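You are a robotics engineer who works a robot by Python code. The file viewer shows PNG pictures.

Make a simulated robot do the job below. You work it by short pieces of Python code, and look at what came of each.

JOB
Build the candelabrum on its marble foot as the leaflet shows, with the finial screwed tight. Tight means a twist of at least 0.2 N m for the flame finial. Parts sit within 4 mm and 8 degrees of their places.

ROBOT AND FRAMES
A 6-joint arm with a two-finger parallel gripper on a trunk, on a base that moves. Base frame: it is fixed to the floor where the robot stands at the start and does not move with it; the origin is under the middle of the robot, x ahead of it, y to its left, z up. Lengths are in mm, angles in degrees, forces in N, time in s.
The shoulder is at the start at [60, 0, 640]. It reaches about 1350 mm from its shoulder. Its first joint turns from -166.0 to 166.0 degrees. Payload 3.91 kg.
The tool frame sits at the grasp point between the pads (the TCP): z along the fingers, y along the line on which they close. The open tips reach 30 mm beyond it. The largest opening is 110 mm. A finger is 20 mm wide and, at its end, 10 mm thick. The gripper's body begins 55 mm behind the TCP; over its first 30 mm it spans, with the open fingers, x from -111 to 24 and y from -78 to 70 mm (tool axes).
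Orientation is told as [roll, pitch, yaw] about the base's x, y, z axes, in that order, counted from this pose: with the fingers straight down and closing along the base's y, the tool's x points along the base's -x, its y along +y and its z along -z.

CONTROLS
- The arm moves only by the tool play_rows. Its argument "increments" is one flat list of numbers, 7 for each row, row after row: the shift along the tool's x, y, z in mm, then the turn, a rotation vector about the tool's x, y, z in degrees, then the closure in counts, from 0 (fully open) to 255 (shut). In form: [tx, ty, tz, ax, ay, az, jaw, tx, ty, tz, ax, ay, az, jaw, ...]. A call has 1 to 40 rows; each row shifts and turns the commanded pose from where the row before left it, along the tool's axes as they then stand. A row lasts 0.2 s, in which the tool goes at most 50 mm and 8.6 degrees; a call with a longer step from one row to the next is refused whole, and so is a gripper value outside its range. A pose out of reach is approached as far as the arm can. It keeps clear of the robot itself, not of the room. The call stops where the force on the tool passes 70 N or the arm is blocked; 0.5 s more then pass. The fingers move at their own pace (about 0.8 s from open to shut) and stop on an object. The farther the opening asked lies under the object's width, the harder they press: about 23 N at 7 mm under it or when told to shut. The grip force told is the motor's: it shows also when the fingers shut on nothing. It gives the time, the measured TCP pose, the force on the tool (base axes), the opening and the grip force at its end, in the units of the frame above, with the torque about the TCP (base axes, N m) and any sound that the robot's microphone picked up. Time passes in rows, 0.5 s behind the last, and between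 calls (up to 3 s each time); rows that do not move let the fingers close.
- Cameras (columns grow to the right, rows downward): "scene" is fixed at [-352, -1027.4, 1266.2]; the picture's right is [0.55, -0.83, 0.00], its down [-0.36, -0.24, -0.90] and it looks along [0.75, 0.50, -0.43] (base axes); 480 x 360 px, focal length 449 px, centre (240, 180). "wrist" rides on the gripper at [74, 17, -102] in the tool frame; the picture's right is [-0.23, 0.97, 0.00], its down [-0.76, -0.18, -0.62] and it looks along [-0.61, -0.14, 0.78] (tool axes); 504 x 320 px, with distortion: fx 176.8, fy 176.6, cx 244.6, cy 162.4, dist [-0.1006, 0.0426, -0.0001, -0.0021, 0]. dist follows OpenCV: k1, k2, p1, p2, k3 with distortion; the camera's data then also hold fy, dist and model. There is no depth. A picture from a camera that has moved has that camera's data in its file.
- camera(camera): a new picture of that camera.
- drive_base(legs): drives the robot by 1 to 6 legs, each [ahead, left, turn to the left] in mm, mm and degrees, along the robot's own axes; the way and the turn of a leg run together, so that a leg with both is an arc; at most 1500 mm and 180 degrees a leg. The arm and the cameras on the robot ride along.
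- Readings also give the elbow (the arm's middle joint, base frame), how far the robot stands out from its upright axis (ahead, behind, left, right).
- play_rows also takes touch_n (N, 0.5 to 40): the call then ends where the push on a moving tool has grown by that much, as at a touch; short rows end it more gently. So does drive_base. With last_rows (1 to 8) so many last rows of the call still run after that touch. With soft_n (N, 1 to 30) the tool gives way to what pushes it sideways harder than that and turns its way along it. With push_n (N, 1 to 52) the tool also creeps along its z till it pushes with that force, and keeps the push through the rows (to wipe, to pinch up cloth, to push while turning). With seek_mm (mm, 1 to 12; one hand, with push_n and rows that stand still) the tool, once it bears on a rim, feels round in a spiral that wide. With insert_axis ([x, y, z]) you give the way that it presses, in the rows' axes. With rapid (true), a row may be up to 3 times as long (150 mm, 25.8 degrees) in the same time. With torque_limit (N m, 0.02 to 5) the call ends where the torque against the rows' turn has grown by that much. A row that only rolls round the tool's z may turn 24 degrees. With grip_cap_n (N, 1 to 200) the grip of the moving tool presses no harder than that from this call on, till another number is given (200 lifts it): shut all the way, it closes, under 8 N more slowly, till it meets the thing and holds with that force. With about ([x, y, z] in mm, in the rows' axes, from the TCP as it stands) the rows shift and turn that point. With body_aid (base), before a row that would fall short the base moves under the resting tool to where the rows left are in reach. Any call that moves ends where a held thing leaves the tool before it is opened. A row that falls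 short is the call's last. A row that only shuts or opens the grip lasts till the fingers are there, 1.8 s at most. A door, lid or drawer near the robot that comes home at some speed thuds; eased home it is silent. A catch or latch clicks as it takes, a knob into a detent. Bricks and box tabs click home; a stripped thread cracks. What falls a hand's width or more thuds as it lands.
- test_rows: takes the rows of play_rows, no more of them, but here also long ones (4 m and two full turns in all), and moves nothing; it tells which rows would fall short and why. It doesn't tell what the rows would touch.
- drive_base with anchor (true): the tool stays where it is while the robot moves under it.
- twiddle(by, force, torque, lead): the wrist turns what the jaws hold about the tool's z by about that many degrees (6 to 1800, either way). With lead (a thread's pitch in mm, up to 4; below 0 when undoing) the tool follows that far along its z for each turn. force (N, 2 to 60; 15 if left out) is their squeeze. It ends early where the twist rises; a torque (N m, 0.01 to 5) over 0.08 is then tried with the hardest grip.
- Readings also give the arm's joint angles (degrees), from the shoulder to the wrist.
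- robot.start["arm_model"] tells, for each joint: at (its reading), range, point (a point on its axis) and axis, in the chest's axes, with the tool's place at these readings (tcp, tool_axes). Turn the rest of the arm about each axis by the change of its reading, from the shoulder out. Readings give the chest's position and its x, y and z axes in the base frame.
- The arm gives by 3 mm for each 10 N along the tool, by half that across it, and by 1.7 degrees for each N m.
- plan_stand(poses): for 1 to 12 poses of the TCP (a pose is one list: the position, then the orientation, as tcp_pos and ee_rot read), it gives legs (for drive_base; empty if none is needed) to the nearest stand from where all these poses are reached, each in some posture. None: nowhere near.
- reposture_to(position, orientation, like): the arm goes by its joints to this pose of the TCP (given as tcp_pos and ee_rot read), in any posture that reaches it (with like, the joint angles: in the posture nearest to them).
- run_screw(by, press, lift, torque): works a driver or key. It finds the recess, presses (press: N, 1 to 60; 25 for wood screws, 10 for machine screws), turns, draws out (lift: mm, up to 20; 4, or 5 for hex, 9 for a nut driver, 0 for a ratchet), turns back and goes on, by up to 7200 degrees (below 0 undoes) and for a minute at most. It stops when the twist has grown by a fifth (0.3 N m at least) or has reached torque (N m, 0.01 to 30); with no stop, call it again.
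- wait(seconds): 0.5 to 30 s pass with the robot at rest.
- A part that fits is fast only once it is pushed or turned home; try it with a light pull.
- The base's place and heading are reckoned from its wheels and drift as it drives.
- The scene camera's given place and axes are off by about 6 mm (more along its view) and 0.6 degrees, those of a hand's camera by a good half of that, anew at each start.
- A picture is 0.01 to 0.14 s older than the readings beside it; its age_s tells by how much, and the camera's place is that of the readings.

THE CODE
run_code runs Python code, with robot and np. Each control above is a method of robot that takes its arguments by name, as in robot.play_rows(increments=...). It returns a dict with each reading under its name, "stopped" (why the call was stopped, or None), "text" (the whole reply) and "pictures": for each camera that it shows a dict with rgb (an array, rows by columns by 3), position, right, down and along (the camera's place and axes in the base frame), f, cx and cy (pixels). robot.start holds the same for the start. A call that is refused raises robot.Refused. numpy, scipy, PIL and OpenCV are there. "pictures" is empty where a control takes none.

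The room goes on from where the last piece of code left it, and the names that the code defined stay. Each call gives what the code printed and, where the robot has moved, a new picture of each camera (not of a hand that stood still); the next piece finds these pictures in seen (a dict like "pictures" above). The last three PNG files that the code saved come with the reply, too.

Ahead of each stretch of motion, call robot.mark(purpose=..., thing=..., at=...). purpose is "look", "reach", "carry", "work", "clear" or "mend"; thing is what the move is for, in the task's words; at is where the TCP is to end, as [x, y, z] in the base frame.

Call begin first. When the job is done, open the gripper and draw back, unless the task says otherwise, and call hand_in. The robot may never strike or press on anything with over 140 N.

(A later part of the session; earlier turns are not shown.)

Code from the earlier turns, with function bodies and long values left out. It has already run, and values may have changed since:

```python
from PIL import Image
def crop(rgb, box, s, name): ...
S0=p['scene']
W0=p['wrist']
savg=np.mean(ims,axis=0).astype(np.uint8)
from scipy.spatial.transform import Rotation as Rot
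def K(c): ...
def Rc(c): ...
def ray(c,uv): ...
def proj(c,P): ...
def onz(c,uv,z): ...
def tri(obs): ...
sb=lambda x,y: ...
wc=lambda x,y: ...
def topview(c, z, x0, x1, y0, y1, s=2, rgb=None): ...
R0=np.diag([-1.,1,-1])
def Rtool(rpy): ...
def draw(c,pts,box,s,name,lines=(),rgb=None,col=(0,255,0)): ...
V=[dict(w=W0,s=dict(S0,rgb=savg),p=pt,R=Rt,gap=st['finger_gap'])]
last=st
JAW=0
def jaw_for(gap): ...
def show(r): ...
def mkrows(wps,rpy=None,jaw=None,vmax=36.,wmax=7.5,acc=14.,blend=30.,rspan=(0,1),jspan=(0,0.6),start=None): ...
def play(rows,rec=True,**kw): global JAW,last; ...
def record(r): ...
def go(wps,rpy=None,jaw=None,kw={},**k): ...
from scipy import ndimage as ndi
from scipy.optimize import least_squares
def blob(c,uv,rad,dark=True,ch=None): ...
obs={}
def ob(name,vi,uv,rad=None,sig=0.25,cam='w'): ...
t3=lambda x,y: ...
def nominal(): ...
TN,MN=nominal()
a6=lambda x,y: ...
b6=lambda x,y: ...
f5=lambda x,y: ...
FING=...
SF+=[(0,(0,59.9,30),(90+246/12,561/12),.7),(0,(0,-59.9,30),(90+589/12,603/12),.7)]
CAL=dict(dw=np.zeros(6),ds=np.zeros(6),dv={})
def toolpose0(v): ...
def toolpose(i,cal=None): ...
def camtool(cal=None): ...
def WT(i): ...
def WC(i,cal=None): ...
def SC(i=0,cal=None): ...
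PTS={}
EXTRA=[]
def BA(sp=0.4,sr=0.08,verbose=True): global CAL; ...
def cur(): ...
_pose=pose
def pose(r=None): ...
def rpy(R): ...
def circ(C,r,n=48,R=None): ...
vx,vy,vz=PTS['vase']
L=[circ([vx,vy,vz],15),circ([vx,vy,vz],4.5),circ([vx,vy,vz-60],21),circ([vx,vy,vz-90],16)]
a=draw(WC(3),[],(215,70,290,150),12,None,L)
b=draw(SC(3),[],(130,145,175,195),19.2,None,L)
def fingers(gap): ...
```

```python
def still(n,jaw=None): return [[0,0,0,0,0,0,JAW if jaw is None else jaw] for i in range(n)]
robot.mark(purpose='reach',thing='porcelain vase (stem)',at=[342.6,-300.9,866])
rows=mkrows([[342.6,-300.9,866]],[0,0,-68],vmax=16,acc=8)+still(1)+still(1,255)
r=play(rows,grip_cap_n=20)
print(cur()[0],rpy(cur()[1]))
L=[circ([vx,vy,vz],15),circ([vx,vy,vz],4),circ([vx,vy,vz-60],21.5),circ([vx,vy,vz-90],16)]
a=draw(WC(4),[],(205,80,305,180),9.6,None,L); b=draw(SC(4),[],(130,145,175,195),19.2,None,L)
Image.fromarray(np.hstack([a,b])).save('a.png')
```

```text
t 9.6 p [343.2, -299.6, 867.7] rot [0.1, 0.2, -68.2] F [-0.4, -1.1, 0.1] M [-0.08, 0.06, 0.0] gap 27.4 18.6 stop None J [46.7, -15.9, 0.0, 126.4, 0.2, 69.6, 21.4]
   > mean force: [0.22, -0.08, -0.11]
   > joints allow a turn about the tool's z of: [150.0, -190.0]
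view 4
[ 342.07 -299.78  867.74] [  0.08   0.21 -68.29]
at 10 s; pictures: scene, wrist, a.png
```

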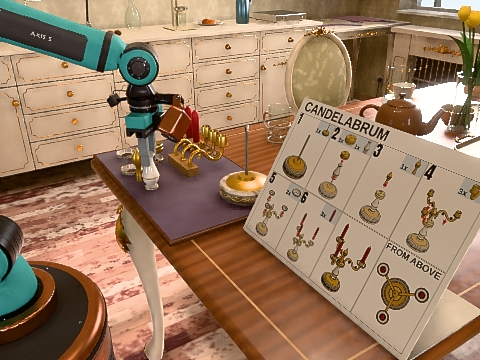

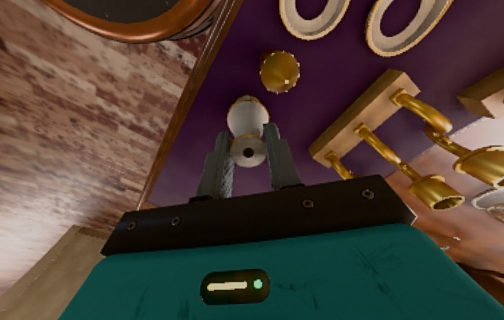

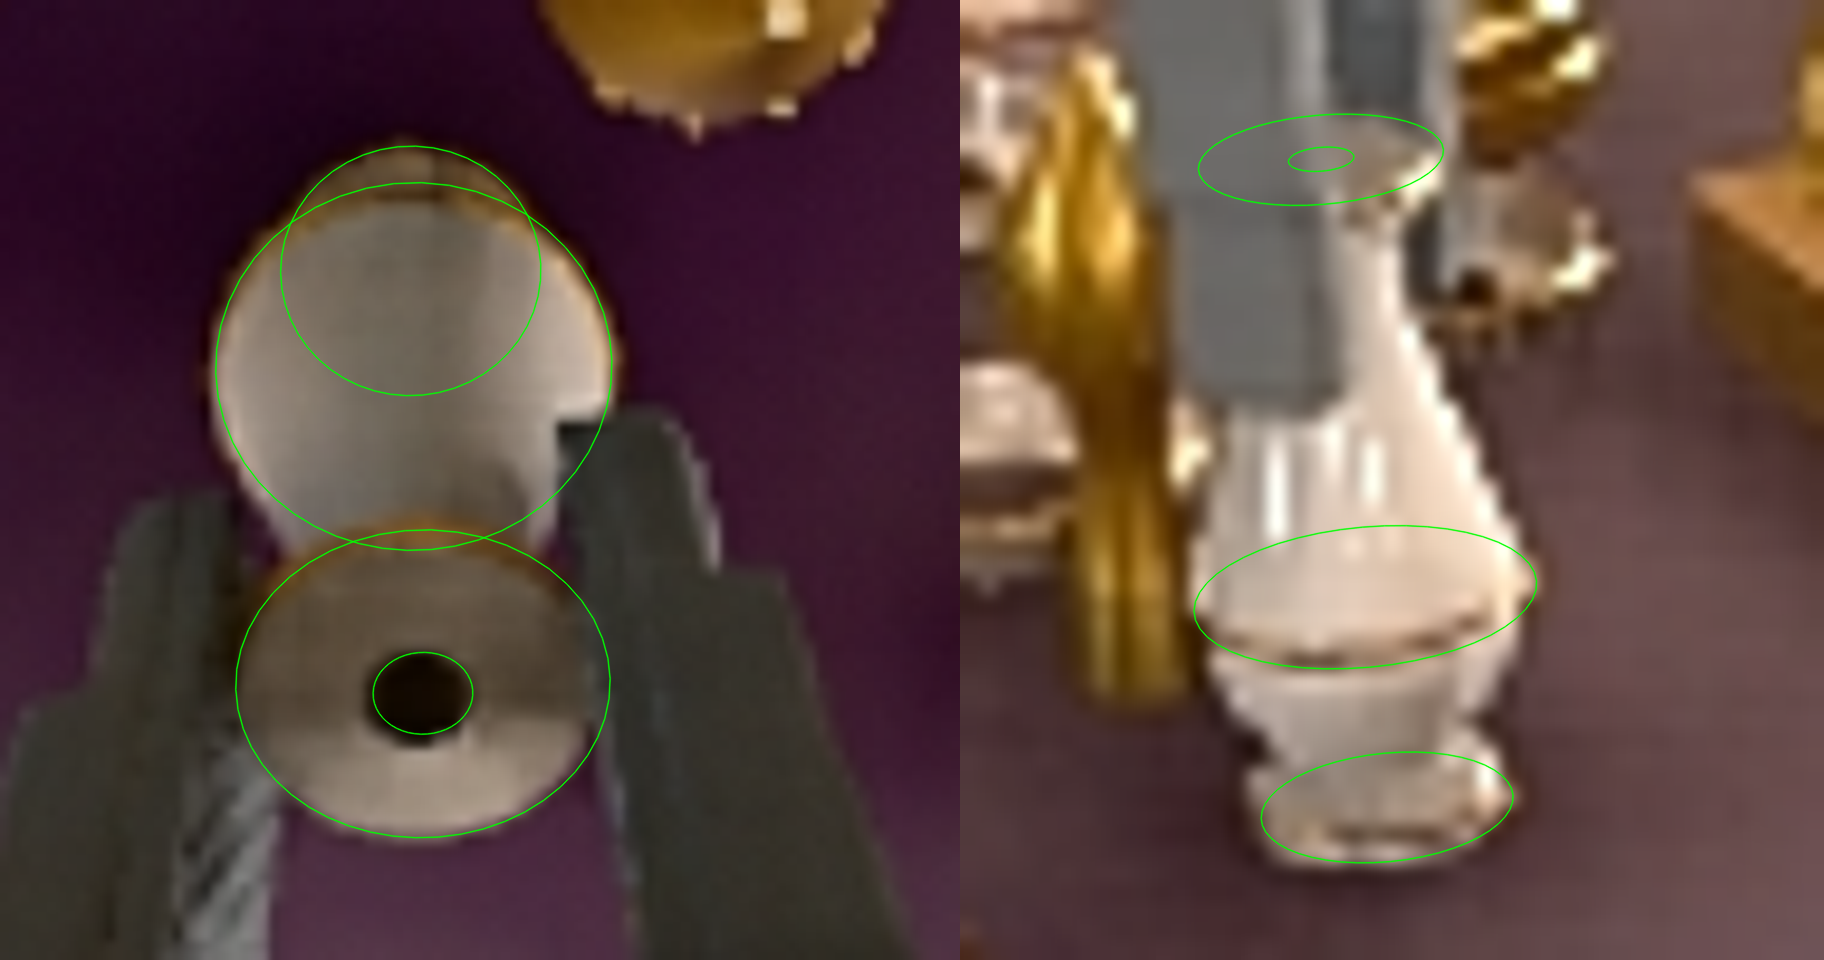

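```python
crop(V[1]['w']['rgb'],(85,150,165,240),12,'a.png')
crop(savg,(215,115,275,210),12,'b.png')
print(tri([(WC(1),a6(290,945)),(SC(0),(90+939/6,90+508/6))]))
print(tri([(WC(1),t3(298,682)),(SC(0),(90+941/6,90+212/6))]))
A=onz(SC(),(243,229),765);B=onz(SC(),(406.5,360),765)
e=(B-A)/np.linalg.norm(B-A)
v=ray(SC(),(306,97)); t=((A-SC()['position'])@e)/(v@e); C=SC()['position']+t*v
print(A,B,C,e, tri([(WC(1),t3(160,888)),(SC(0),(306,97))]))
```

```text
(array([ 440.08, -516.22,  818.13]), array([0.58, 0.58]))
(array([ 439.56, -515.71,  937.18]), array([2.13, 2.13]))
[ 305.44 -594.46  765.  ] [ 143.26 -973.74  765.  ] [ 445.76 -654.46 1022.1 ] [-0.39 -0.92  0.  ] (array([ 457.85, -649.48, 1021.13]), array([2.54, 2.54]))
at 10 s; pictures: a.png, b.png
```

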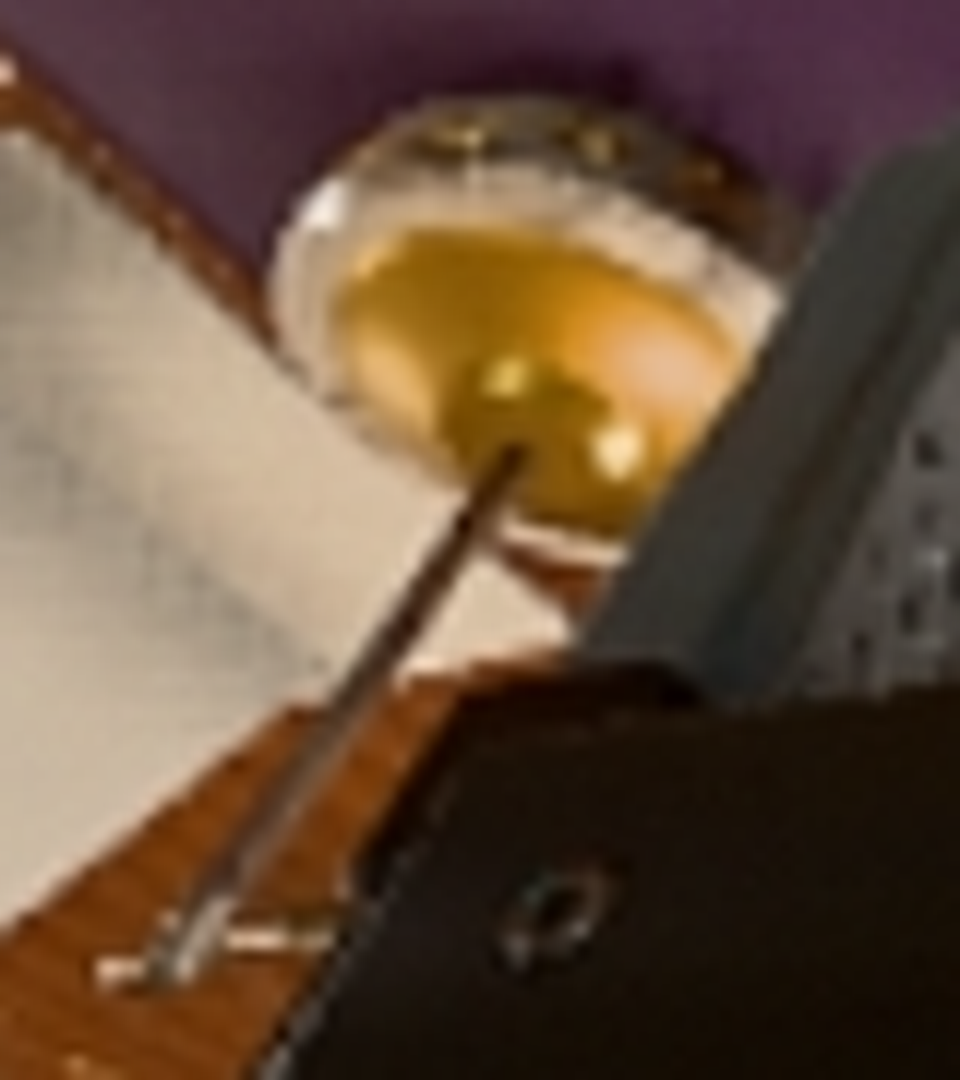

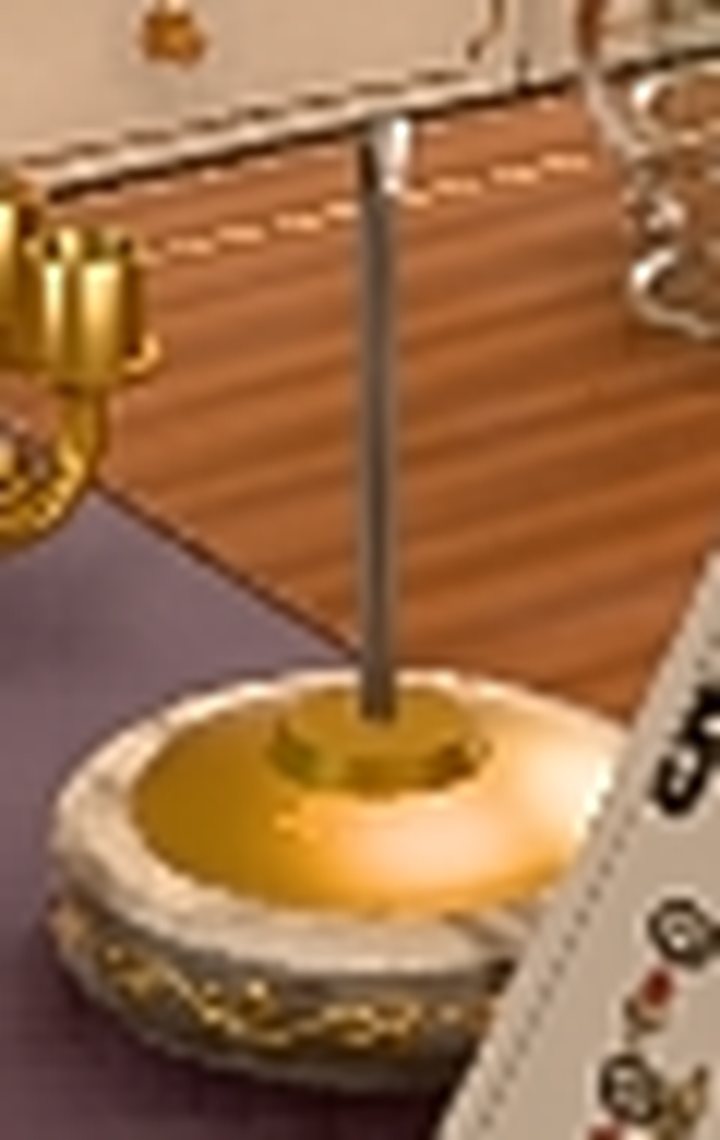

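```python
robot.mark(purpose='carry',thing='porcelain vase (stem) onto the rod of the marble foot',at=[440,-516,917])
r=go([[342.5,-301,925],[385,-395,1040],[418,-468,1056]],[0,0,-12],rspan=(0.12,1),blend=50)
print(cur()[0],rpy(cur()[1]))
draw(WC(5),[[440,-516,940],[440,-516,817]],(170,70,310,190),10,'a.png')
crop(V[-1]['w']['rgb'],(100,0,504,220),4,'b.png')
```

```text
12 rows
t 13.0 p [418.3, -467.1, 1055.9] rot [0.1, 0.1, -12.1] F [-0.5, 0.3, -1.8] M [-0.01, 0.01, 0.0] gap 27.4 18.0 stop None J [52.6, -0.7, 0.0, 92.4, 0.1, 88.3, -40.6]
   > joints allow a turn about the tool's z of: [210.0, -130.0]
view 5
[ 418.87 -467.86 1055.7 ] [  0.16   0.15 -12.03]
at 13 s; pictures: scene, wrist, a.png, b.png
```

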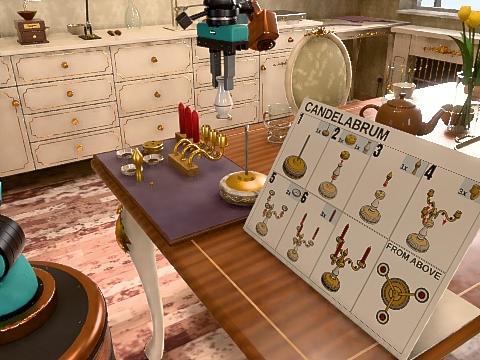

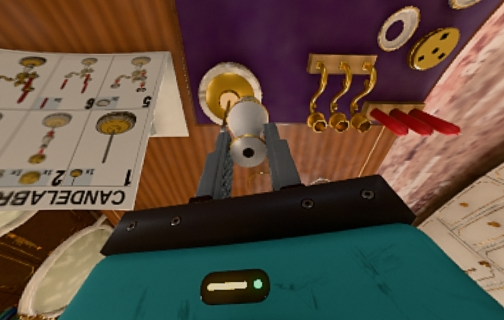

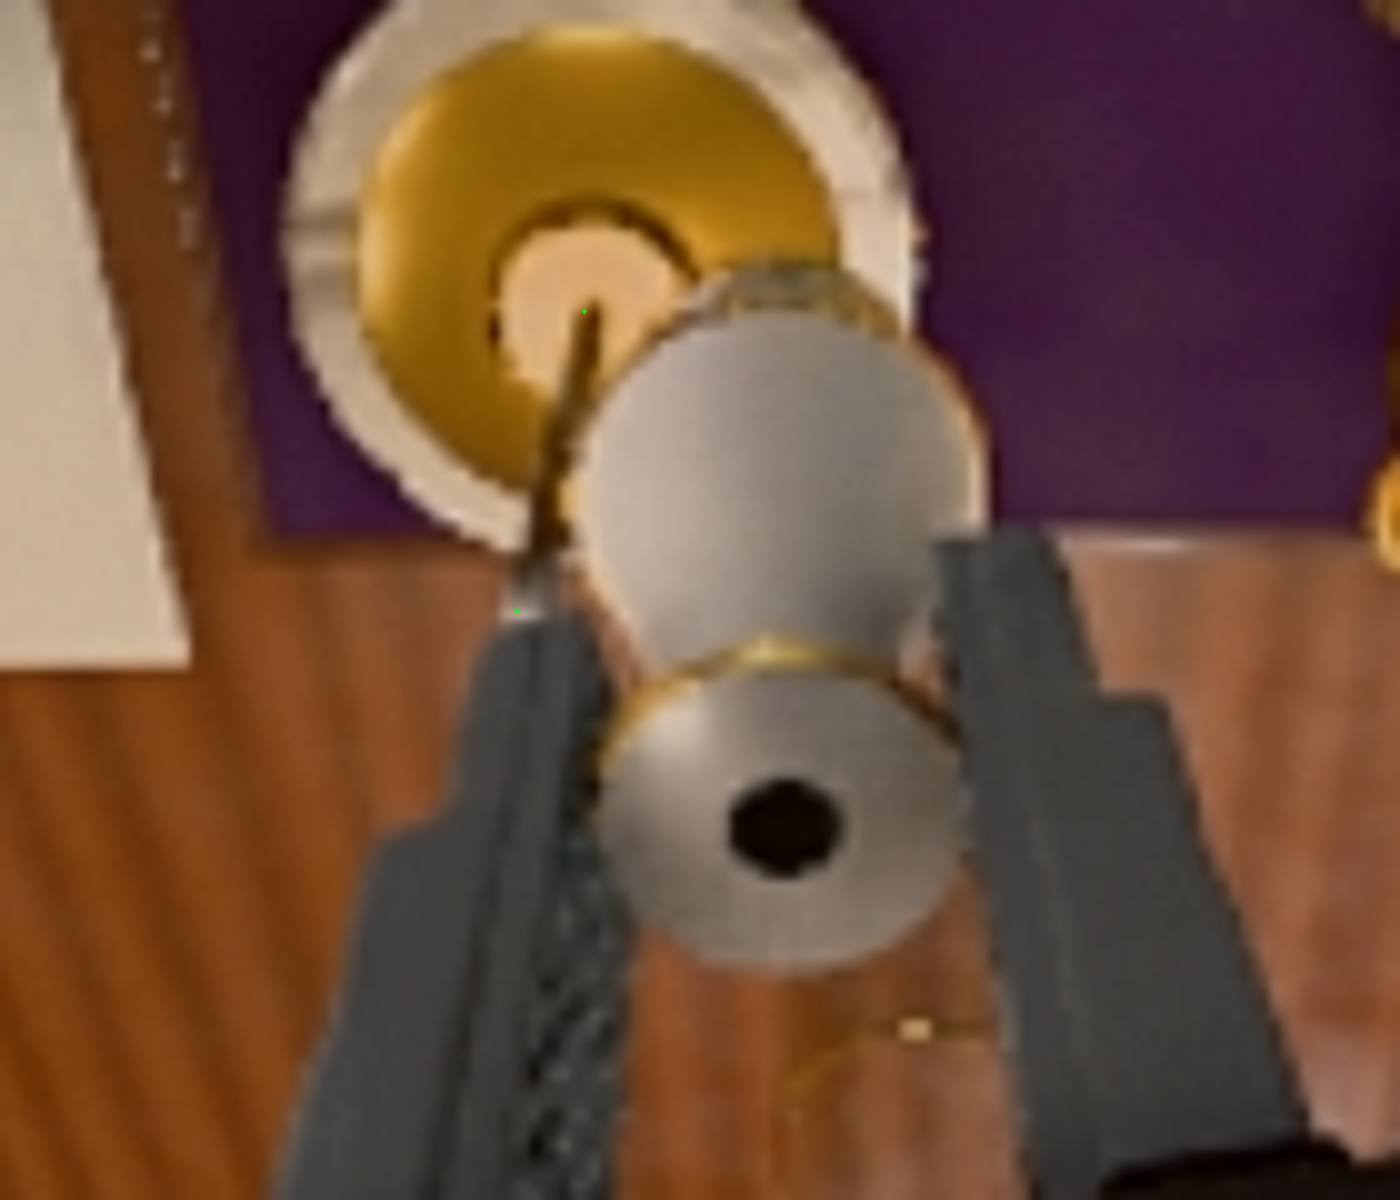

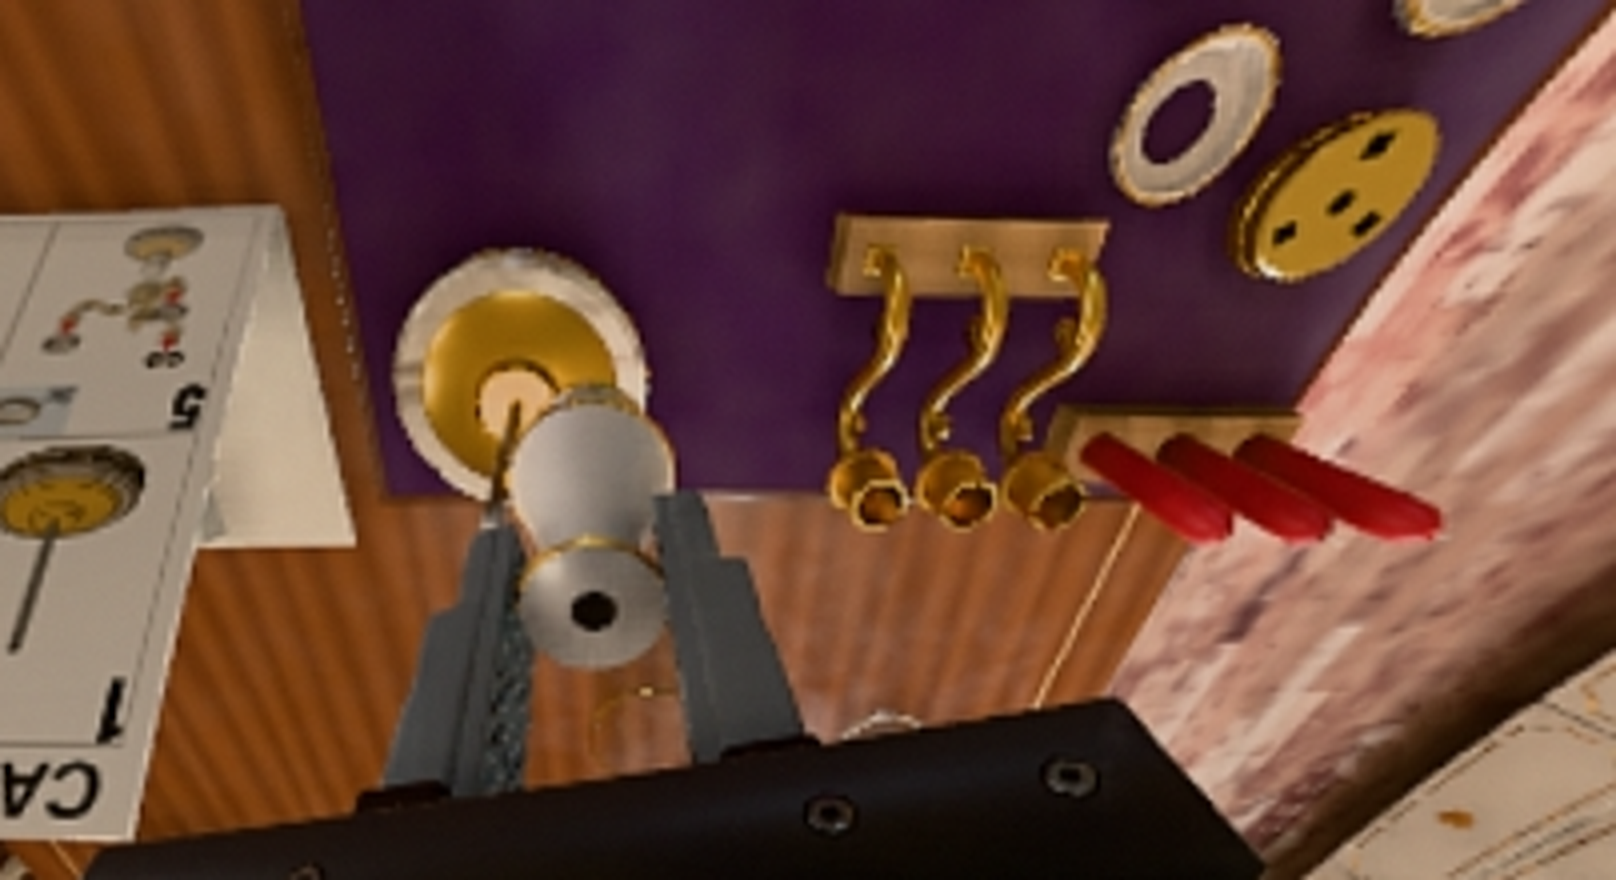

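```python
b4=lambda x,y:(100+x/4,y/4); a10=lambda x,y:(170+x/10,70+y/10)
ob('hub0',5,b4(1342,202),5);ob('hubA',5,b4(1379,145),6.5);ob('hubB',5,b4(1367,223),5);ob('hubC',5,b4(1285,233),5.5)
ob('panC',5,b4(1178,122),17)
ob('rk1',5,b4(1110,220),sig=.6);ob('rk2',5,b4(851,215),sig=.6);ob('ck2',5,b4(1086,414),sig=.8);ob('ck1',5,b4(1302,417),sig=.8)
ob('cup1',5,b4(1055,507),sig=.5);ob('cup2',5,b4(969,504),sig=.4);ob('cup3',5,b4(880,505),sig=.4)
ob('rodb',5,a10(588,315),sig=.4);ob('rodb',1,(85+518/12,150+455/12),sig=.5);ob('rodb',0,(215+378/12,115+715/12),sig=.4,cam='s')
ob('lf1',5,b4(281,204),sig=.6);ob('lf1',1,a6(35,790),sig=.8);ob('lf1',0,(243,229),sig=.8,cam='s')
SF+=[(5,(0,0,30),None,1)][:0]
BA(sp=.6,sr=.12)
print(blob(V[5]['w'],a10(786,828),9),blob(V[4]['w'],a10(786,828),9))
def edgefit(c,pts,nrm,half=2.0,sign=0,ch=None):
    # sub-pixel offset of the strongest edge along the normals
    g=c['rgb'].astype(float)
    ts=np.arange(-half,half+1e-6,0.1); out=[];st=[]
    for q,n in zip(pts,nrm):
        xy=q[None]+ts[:,None]*n[None]
        f=lambda xy:np.array([ndi.map_coordinates(g[...,k],[xy[:,1]-.5,xy[:,0]-.5],order=1,mode='nearest') for k in range(3)]).T
        d=f(xy+.6*n)-f(xy-.6*n)
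        if ch is not None: m=np.maximum(d@np.array(ch,float),0)
        else: m=np.linalg.norm(d,axis=1)
        k=np.argmax(m); w=np.maximum(m-0.6*m[k],0)*(np.abs(ts-ts[k])<1.2)
        out.append(q+n*((w@ts)/max(w.sum(),1e-9)));st.append(m[k] if 0<k<len(ts)-1 else 0)
    return np.array(out),np.array(st)
def fitcirc(c,C,r,arcs=((0,360),),free='xy',half=2.0,ch=None,thr=15,it=3,step=5,R=None):
    C=np.array(C,float); t=np.radians(np.concatenate([np.arange(a,b,step) for a,b in arcs])); U=np.c_[np.cos(t),np.sin(t),0*t]
    if R is not None: U=U@R.T
    x=np.r_[C,r]; idx=['xyzr'.index(k) for k in free]
    for _ in range(it):
        q=proj(c,x[:3]+x[3]*U); tg=proj(c,x[:3]+x[3]*(U+0.01*np.cross([0,0,1] if R is None else R[:,2],U)))-q
        n=np.c_[tg[:,1],-tg[:,0]];n/=np.linalg.norm(n,axis=1)[:,None]
        n*=np.sign(((proj(c,x[:3]+1.05*x[3]*U)-q)*n).sum(1))[:,None]
        e,s=edgefit(c,q,n,half,ch=ch); ok=s>thr
        def res(y):
            z=x.copy();z[idx]=y
            return (((proj(c,z[:3]+z[3]*U)-e)*n).sum(1))[ok]
        so=least_squares(res,x[idx],loss='soft_l1',f_scale=.3); x[idx]=so.x
    return x,round(float(np.std(so.fun)),2),int(ok.sum())
ct=WT(5)
print('lip',fitcirc(ct,[0,0,10],15,((130,250),),'xyr'), 'hole',fitcirc(ct,[0,0,10],4.3,free='xyr'))
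print('belly',fitcirc(ct,[0,0,70],21.5,((-110,-50),(55,100)),'xyr'))
print('belly4',fitcirc(WT(4),[0,0,70],21.5,((-100,-25),(55,110)),'xyr'))
print('foot4',fitcirc(WT(4),[0,0,100],16,((-35,60),),'xy'),'foot5',fitcirc(ct,[0,0,100],16,((-10,60),),'xy'))
p4,R4=toolpose(4); print('vase in tool at 4',R4.T@(PTS['vase']-p4),R4.T@(PTS['vase']-[0,0,90]-p4))
rb=PTS['rodb']
print('boss',fitcirc(WC(5),rb,20,((130,330),),'xyr'))
print('gilt',fitcirc(WC(5),rb-[0,0,20],52,((100,330),),'xyr',half=3,ch=(-.5,0,1)))
p5,R5=toolpose(5)
L=[circ(rb,20),circ(rb-[0,0,20],52)]+[circ([0,0,z],r_)@R5.T+p5 for z,r_ in ((10,15),(70,21.5),(100,16))]+[circ(rb+[0,0,z],3.2) for z in (0,108,122)]
a=draw(WC(5),[],(190,55,280,175),8,None,L); b=draw(SC(5),[],(205,65,265,145),12,None,L)
Image.fromarray(np.hstack([a,b])).save('a.png')
```

```text
hub0 5 [435.5  50.5] [435.37  50.79] 20.7
hubA 5 [444.75  36.25] [444.5  36.4] 28.5
hubB 5 [441.75  55.75] [441.53  56.1 ] 19.3
hubC 5 [421.25  58.25] [421.15  58.43] 19.2
panC 5 [394.5  30.5] [394.68  30.72] 246.2
cost 31.467562114972562 103 dw [ 1.77 -2.52  1.06 -0.3  -0.29  0.32] +- [0.76 0.55 0.79 0.12 0.2  0.13] ds [-6.74 -6.76  1.23  0.01 -0.66 -0.28]
dv 0 [ 0.05 -0.37 -0.3  -0.01 -0.03 -0.02]
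dv 1 [-0.17  0.29  0.04  0.05  0.05  0.06]
dv 2 [-0.18 -0.02  0.08 -0.03  0.01 -0.03]
dv 3 [ 0.36  0.3   0.3   0.08 -0.06 -0.02]
dv 5 [-0.   -0.15 -0.13 -0.08 -0.02  0.03]
hub0 [ 518.77 -136.89  791.47] [0.86 0.72 1.34]
hubA [ 501.32 -129.75  790.75] [0.85 0.7  1.37]
hubB [ 533.71 -125.13  791.32] [0.89 0.73 1.38]
hubC [ 521.67 -155.67  790.97] [0.86 0.74 1.33]
vase [ 342.43 -299.96  859.  ] [0.6  1.01 1.53]
panC [ 459.93 -191.72  772.37] [0.83 0.76 1.34]
panA [ 379.79 -192.86  771.3 ] [0.76 0.88 2.71]
rk1 [ 481.83 -229.24  789.19] [0.93 0.84 1.47]
rk2 [ 431.82 -340.81  790.68] [0.96 1.05 1.46]
ck2 [ 575.   -243.97  790.36] [1.4  1.04 1.69]
ck1 [ 629.98 -127.04  789.03] [1.46 1.   1.82]
cup1 [ 578.34 -289.81  856.43] [1.02 0.89 1.25]
cup2 [ 559.47 -331.11  856.78] [0.98 0.87 1.23]
cup3 [ 541.25 -371.91  857.56] [0.97 0.94 1.31]
rk3 [ 511.85 -242.33  789.9 ] [1.12 0.97 1.62]
rodb [ 439.74 -515.54  820.1 ] [1.14 1.17 1.76]
lf1 [ 316.1  -586.87  760.7 ] [1.4 1.7 2.4]
big ('ck2', 0, 'w') [ 0.39 -1.3 ]
fing [-0.56 -0.4  -0.69  0.43  0.47 -0.84  1.08  1.22  0.25 -0.73 -0.22 -0.58]
(array([248.58, 152.82]), np.float64(84.875)) (array([248.44, 152.55]), np.float64(79.15625))
lip (array([-1.66, -0.63, 10.  , 14.52]), 0.28, 24) hole (array([-1.71, -0.46, 10.  ,  4.46]), 0.17, 72)
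belly (array([-2.74, -0.57, 70.  , 22.07]), 0.33, 21)
belly4 (array([-2.35, -0.49, 70.  , 21.84]), 0.28, 26)
foot4 (array([ -1.65,  -0.51, 100.  ,  16.  ]), 0.25, 19) foot5 (array([ -1.93,   0.26, 100.  ,  16.  ]), 0.42, 14)
vase in tool at 4 [-0.33  0.26  8.74] [-0.65  0.13 98.74]
boss (array([ 441.38, -515.14,  820.1 ,   18.58]), 0.26, 38)
gilt (array([ 441.75, -515.6 ,  800.1 ,   49.66]), 0.76, 42)
at 13 s; pictures: a.png
```

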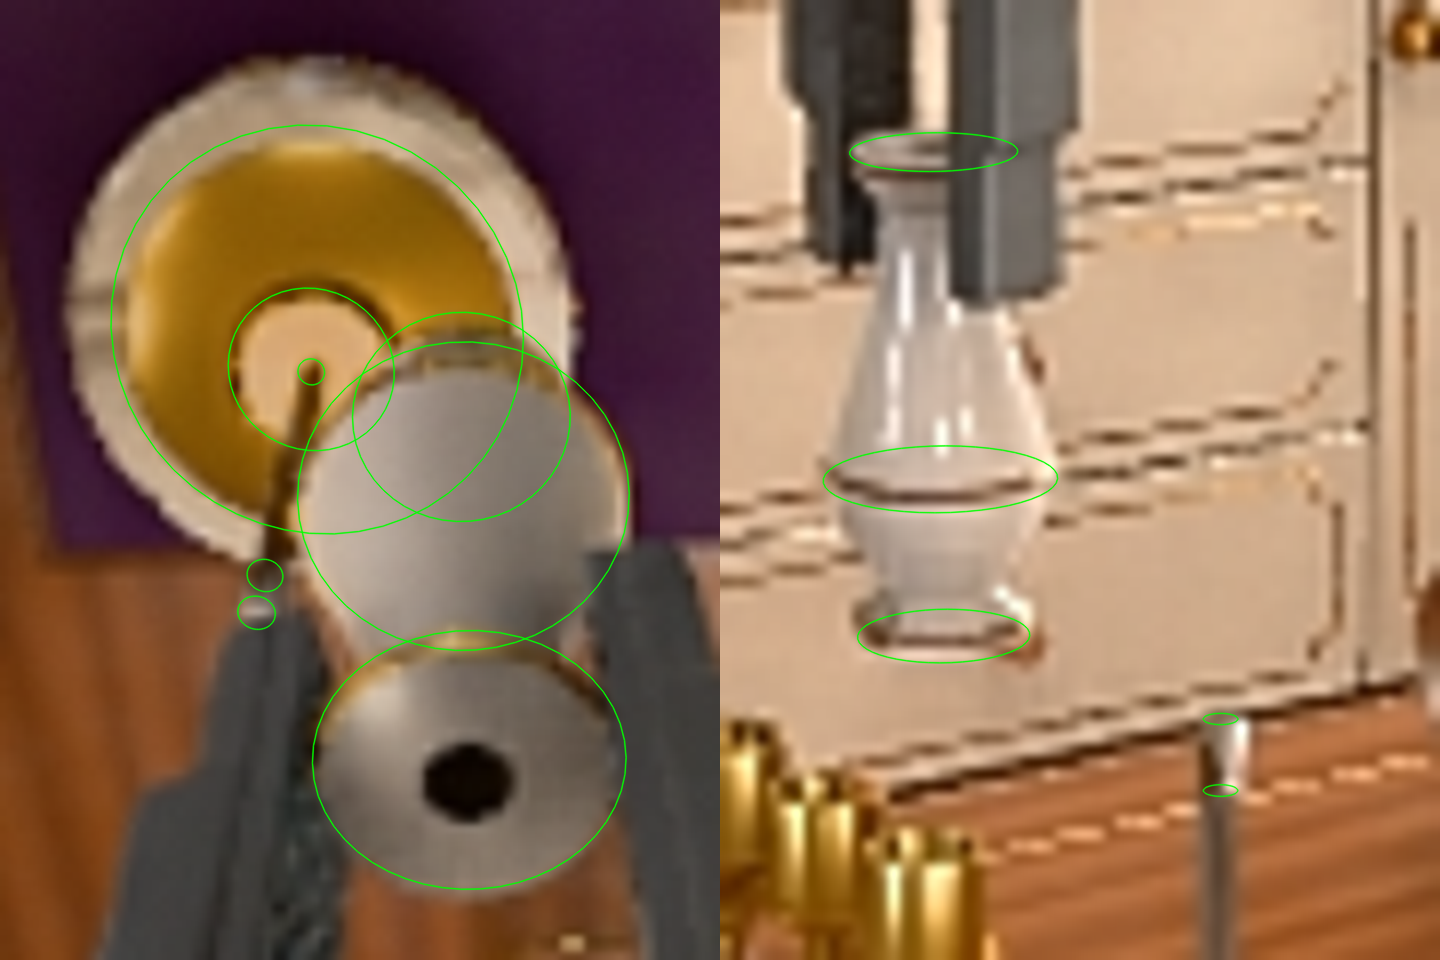

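```python
ROD=np.array([440.6,-515.3]); vb=np.array([-1.0,-0.2,98.7])
Rg=Rtool([0,0,-20]); tgt=np.r_[ROD,948]-Rg@vb
r=go([[tgt[0]-2,tgt[1]+4,1056],tgt],Rg,vmax=16,acc=8,blend=8)
p6,R6=cur();print(p6,rpy(R6),p6+R6@vb)
print('gilt',fitcirc(WC(6),rb-[0,0,20],50,((60,310),),'xyr',half=3,ch=(-.5,0,1)))
L=[circ(np.r_[ROD,820],18.6),circ(np.r_[ROD,800],49.7)]+[circ([vb[0],vb[1],z],r_)@R6.T+p6 for z,r_ in ((8.7,15),(68.7,21.5),(98.7,16))]+[circ(np.r_[ROD,z],3.2) for z in (820,928,942)]
a=draw(WC(6),[],(205,45,295,165),8,None,L); b=draw(SC(6),[],(222,85,272,145),16,None,L)
Image.fromarray(np.hstack([a,b])).save('a.png')
crop(V[6]['s']['rgb'],(222,85,272,145),16,'b.png')
```

```text
6 rows
t 14.6 p [439.5, -513.4, 1047.0] rot [-0.3, -0.2, -19.8] F [0.5, -0.5, -1.3] M [0.0, 0.05, -0.02] gap 27.4 17.6 stop None J [53.6, 3.7, 0.0, 88.4, 0.0, 87.4, -33.8]
   > joints allow a turn about the tool's z of: [200.0, -130.0]
view 6
[ 438.91 -513.77 1046.95] [ -0.28  -0.26 -19.85] [ 440.04 -514.91  948.26]
gilt (array([ 441.15, -516.57,  800.1 ,   49.82]), 0.75, 50)
at 15 s; pictures: scene, wrist, a.png, b.png
```

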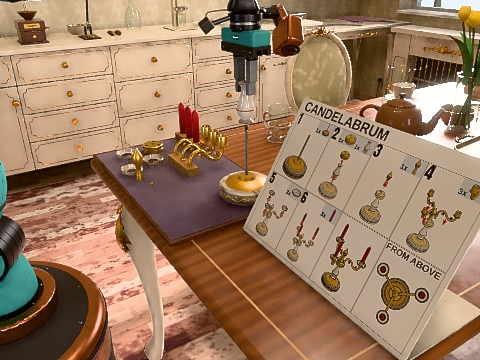

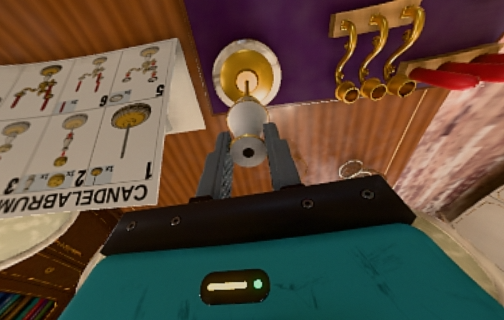

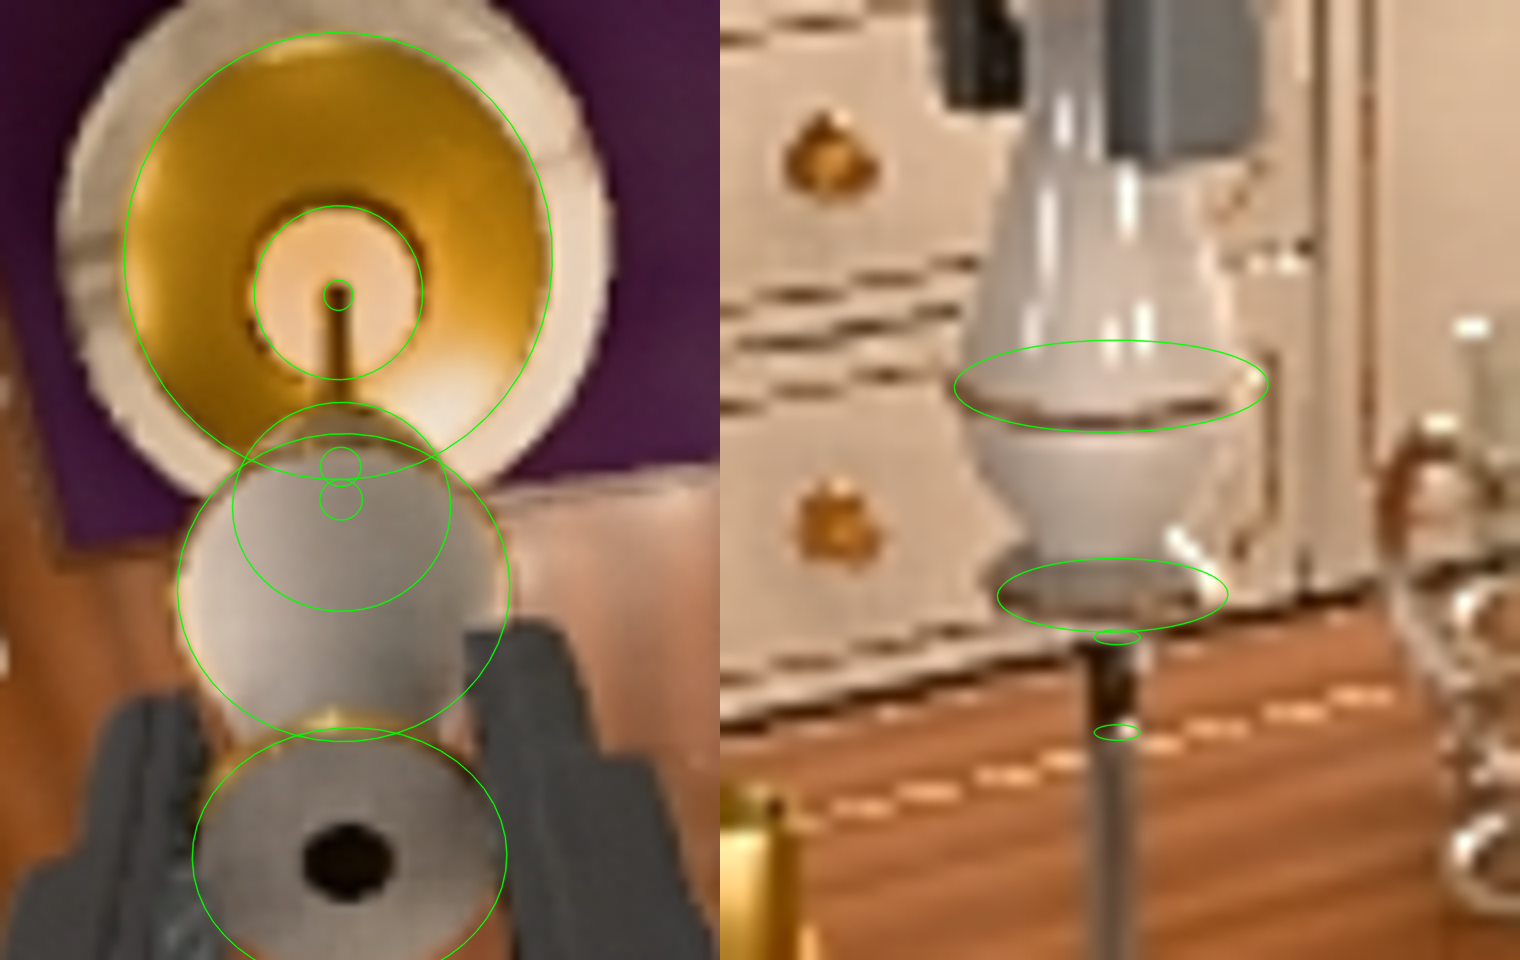

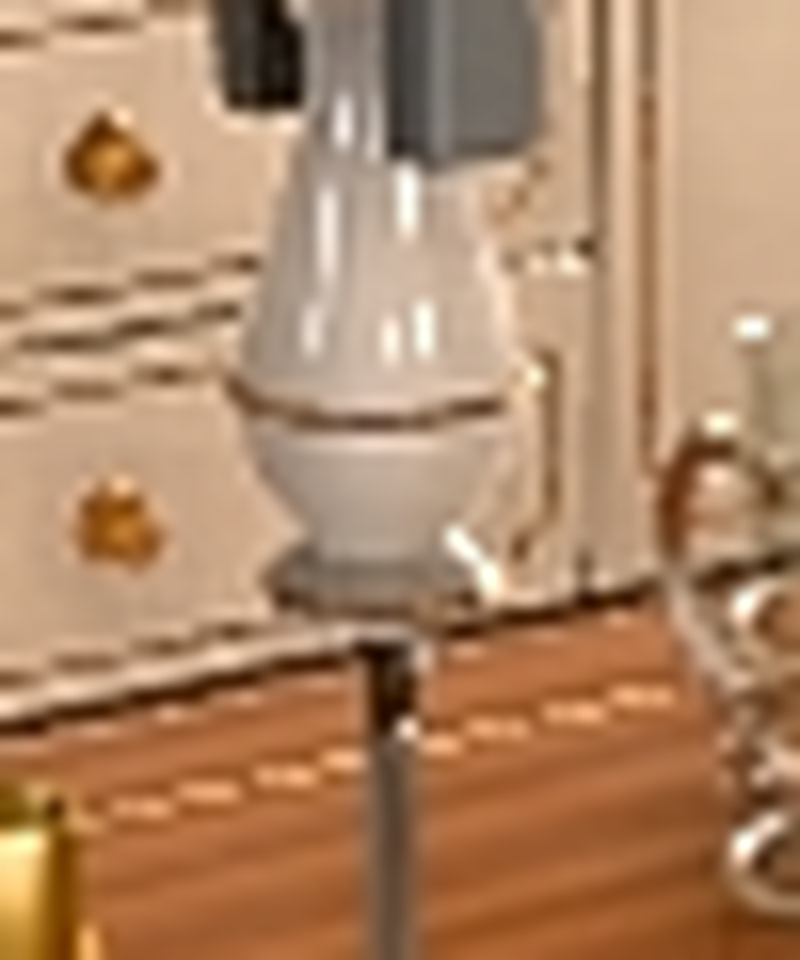

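```python
def wrows(steps,jaw=None):
    p_,R_=pose()
    return [list(R_.T@np.array(s,float))+[0,0,0,JAW if jaw is None else jaw] for s in steps]
r=play(wrows([[.6,-.8,-2]]+[[0,0,-2]]*6+[[0,0,-4]]*4),touch_n=4)
p7,R7=cur();print(p7,rpy(R7),p7+R7@vb)
crop(V[-1]['s']['rgb'],(222,85,272,145),12,'b.png')
```

```text
t 17.3 p [440.7, -512.5, 1018.2] rot [-0.2, -0.3, -19.8] F [-0.3, 0.7, -2.1] M [0.02, 0.02, 0.03] gap 27.4 18.0 stop None J [53.6, 3.8, 0.0, 91.4, 0.0, 84.3, -33.8]
   > joints allow a turn about the tool's z of: [200.0, -130.0]
view 7
[ 440.22 -515.36 1017.28] [ -0.22  -0.29 -19.84] [ 441.44 -516.42  918.59]
at 17 s; pictures: scene, wrist, b.png
```

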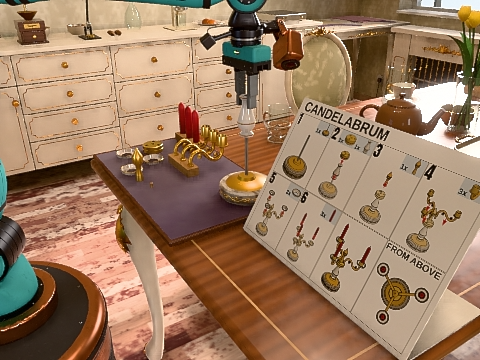

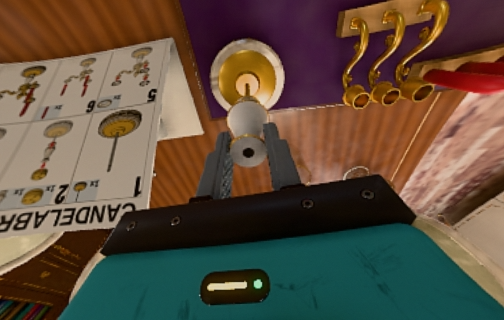

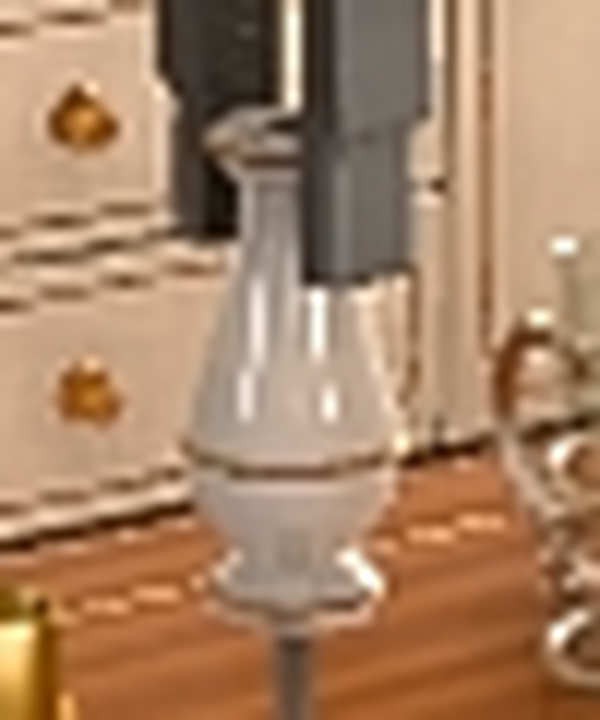

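```python
r=play(wrows([[0,0.02,-5]]*18+[[0,0,-2]]*8),touch_n=5)
p8,R8=cur();print(p8,rpy(R8),p8+R8@vb)
a=draw(WC(8),[],(195,65,305,185),8,None,[circ(np.r_[ROD,z],3) for z in (928,942)]); b=draw(SC(8),[],(215,110,275,206),10,None)
Image.fromarray(np.hstack([a,b])).save('a.png')
```

```text
t 20.6 p [440.6, -513.8, 957.6] rot [-0.2, -0.3, -19.8] F [-0.3, -0.2, -1.1] M [0.02, 0.0, 0.03] gap 27.4 18.2 stop stopped in row 14: the force on the tool changed by as much as was asked; the commanded pose now lies on the row's line, as far along as the tool got J [53.6, 4.2, 0.0, 97.1, 0.0, 78.1, -33.8]
   > joints allow a turn about the tool's z of: [200.0, -130.0]
   > stopped in row 14: the force on the tool changed by as much as was asked; the commanded pose now lies on the row's line, as far along as the tool got
view 8
[ 440.55 -514.97  957.06] [ -0.22  -0.36 -19.81] [ 441.87 -516.06  858.37]
at 21 s; pictures: scene, wrist, a.png
```

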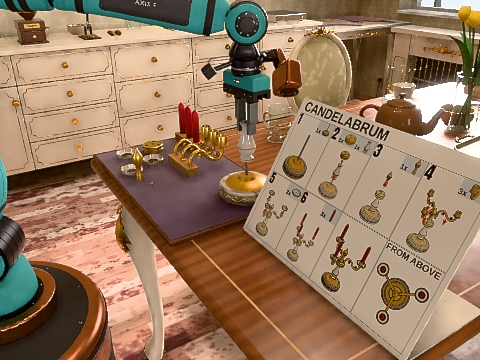

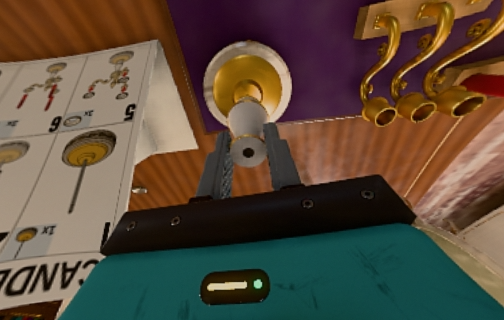

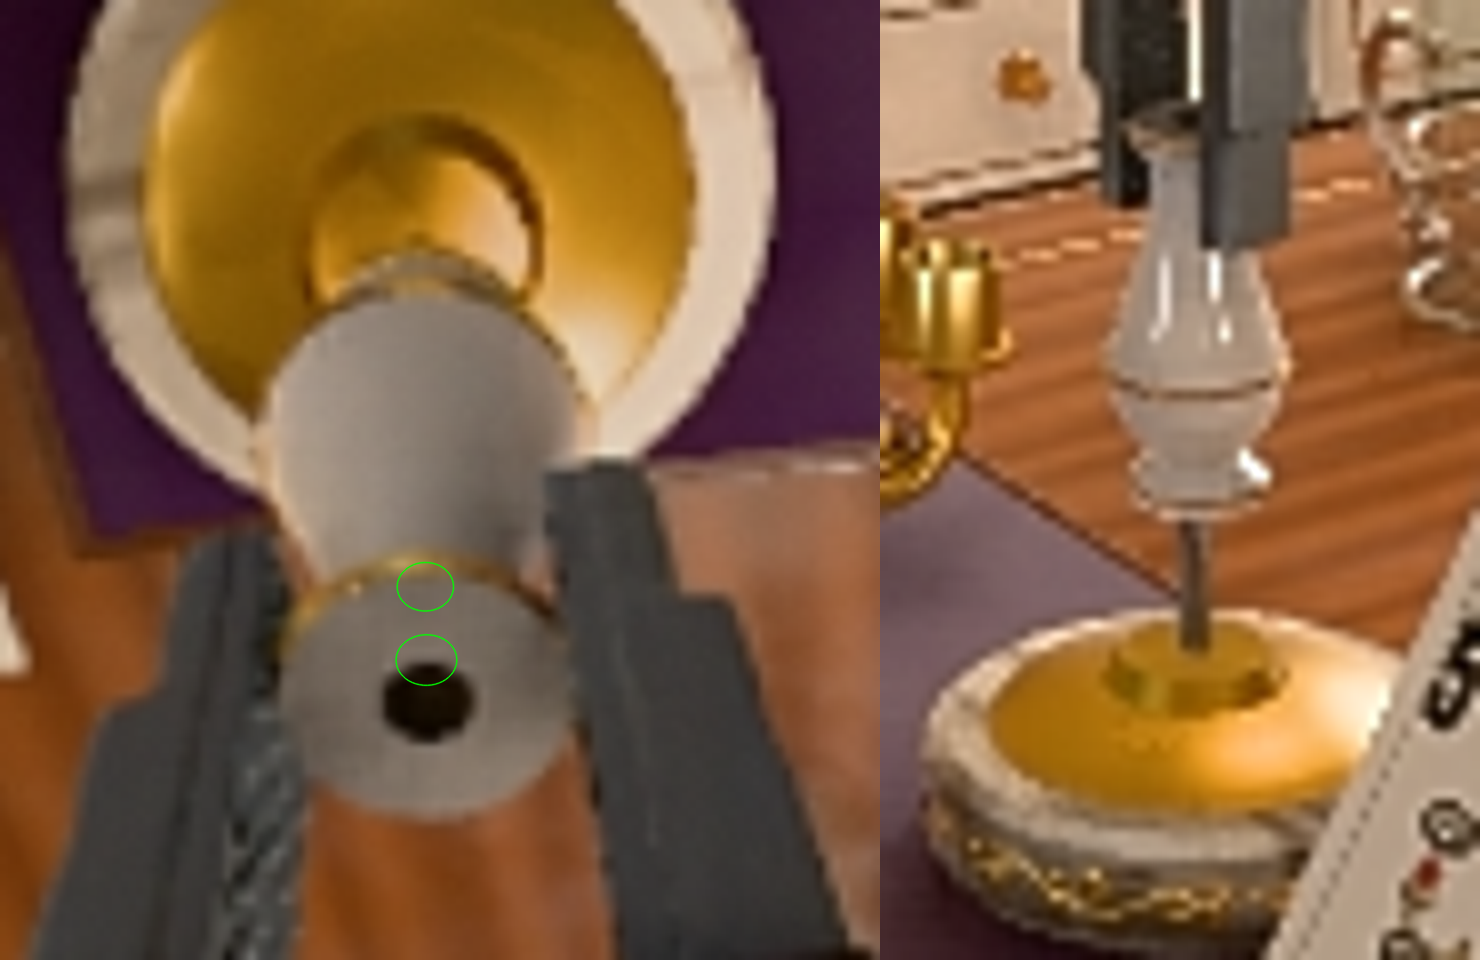

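```python
for i,arc in ((5,((100,330),)),(6,((50,280),)),(7,((50,280),)),(8,((50,280),))):
    x,s,n=fitcirc(WC(i),[441,-516,800],50,arc,'xyr',half=2.5,ch=(0,0,1)); print(i,x,s,n)
    obs[('gilt',i,'w')]=(proj(WC(i),x[:3]),.25)
for i,arc in ((5,((110,300),)),(6,((40,280),)),(7,((50,270),))):
    x,s,n=fitcirc(WC(i),[441,-516,820],18.6,arc,'xyr',half=2,ch=(0,0,-1)); print(i,x,s,n)
    obs[('rodb',i,'w')]=(proj(WC(i),x[:3]),.25)
for i in (6,7,8):
    print(i,'hole',fitcirc(WT(i),[-1,0,8.7],4.3,free='xyr'),'belly',fitcirc(WT(i),[-2,0,68.7],21,((-60,80),),'xy',ch=(0,0,-1)))
ims=[draw(WC(i),[],(320,0,504,140),5,None,[circ(PTS[n],13) for n in ('cup1','cup2','cup3')]) for i in (7,8)]
Image.fromarray(np.hstack(ims)).save('a.png')
BA(sp=.6,sr=.12)
```

```text
5 [ 441.97 -515.61  800.     49.8 ] 0.78 40
6 [ 441.51 -516.67  800.     50.  ] 0.84 43
7 [ 441.56 -516.8   800.     50.06] 0.74 43
8 [ 441.79 -516.29  800.     50.09] 0.75 43
5 [ 441.13 -515.19  820.     18.34] 0.23 38
6 [ 440.44 -516.09  820.     18.16] 0.17 48
7 [ 440.99 -516.2   820.     18.21] 0.16 44
6 hole (array([-0.84, -0.26,  8.7 ,  4.44]), 0.16, 72) belly (array([-2.5 , -0.61, 68.7 , 21.  ]), 0.3, 28)
7 hole (array([-0.83, -0.26,  8.7 ,  4.43]), 0.17, 72) belly (array([-2.43, -0.55, 68.7 , 21.  ]), 0.34, 24)
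8 hole (array([-0.8 , -0.28,  8.7 ,  4.45]), 0.17, 72) belly (array([-2.86, -0.94, 68.7 , 21.  ]), 0.24, 27)
cost 32.98141078108027 112 dw [ 1.82 -2.55  1.09 -0.28 -0.26  0.32] +- [0.74 0.54 0.78 0.12 0.19 0.11] ds [-7.49 -7.91  1.96  0.05 -0.64 -0.3 ]
dv 0 [ 0.1  -0.34 -0.27 -0.02 -0.04 -0.02]
dv 1 [-0.19  0.27  0.03  0.05  0.05  0.09]
dv 2 [-0.17 -0.06  0.01 -0.04  0.01 -0.03]
dv 3 [ 0.37  0.22  0.24  0.08 -0.04 -0.03]
dv 5 [-0.16 -0.47  0.01 -0.12 -0.01  0.  ]
dv 6 [ 0.16  0.16  0.01  0.03 -0.02  0.  ]
dv 7 [-0.    0.25 -0.04  0.04 -0.    0.  ]
dv 8 [-0.07 -0.   -0.02 -0.    0.01 -0.  ]
hub0 [ 519.03 -136.96  791.1 ] [0.8  0.69 1.25]
hubA [ 501.55 -129.8   790.38] [0.79 0.68 1.28]
hubB [ 533.98 -125.18  790.95] [0.83 0.7  1.3 ]
hubC [ 521.93 -155.75  790.61] [0.8  0.7  1.25]
vase [ 342.5  -300.19  858.7 ] [0.57 0.96 1.48]
panC [ 460.13 -191.84  771.98] [0.77 0.72 1.24]
panA [ 379.92 -193.    770.93] [0.74 0.85 2.66]
rk1 [ 482.06 -229.38  788.86] [0.87 0.8  1.4 ]
rk2 [ 432.03 -341.07  790.3 ] [0.88 0.98 1.39]
ck2 [ 575.33 -244.12  790.07] [1.34 0.98 1.65]
ck1 [ 630.38 -127.08  788.68] [1.4  0.96 1.77]
cup1 [ 578.65 -289.97  856.24] [0.94 0.83 1.22]
cup2 [ 559.79 -331.34  856.56] [0.88 0.8  1.2 ]
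cup3 [ 541.53 -372.2   857.25] [0.86 0.86 1.28]
rk3 [ 512.11 -242.47  789.6 ] [1.07 0.93 1.57]
rodb [ 440.98 -515.75  819.85] [0.79 0.71 1.7 ]
lf1 [ 316.11 -587.45  760.4 ] [1.25 1.51 2.32]
gilt [ 442.29 -516.58  797.97] [1.81 1.29 7.03]
big ('ck2', 0, 'w') [ 0.39 -1.28]
fing [-0.6  -0.42 -0.73  0.4   0.42 -0.85  1.04  1.21  0.3  -0.8  -0.21 -0.62]
at 21 s; pictures: a.png
```

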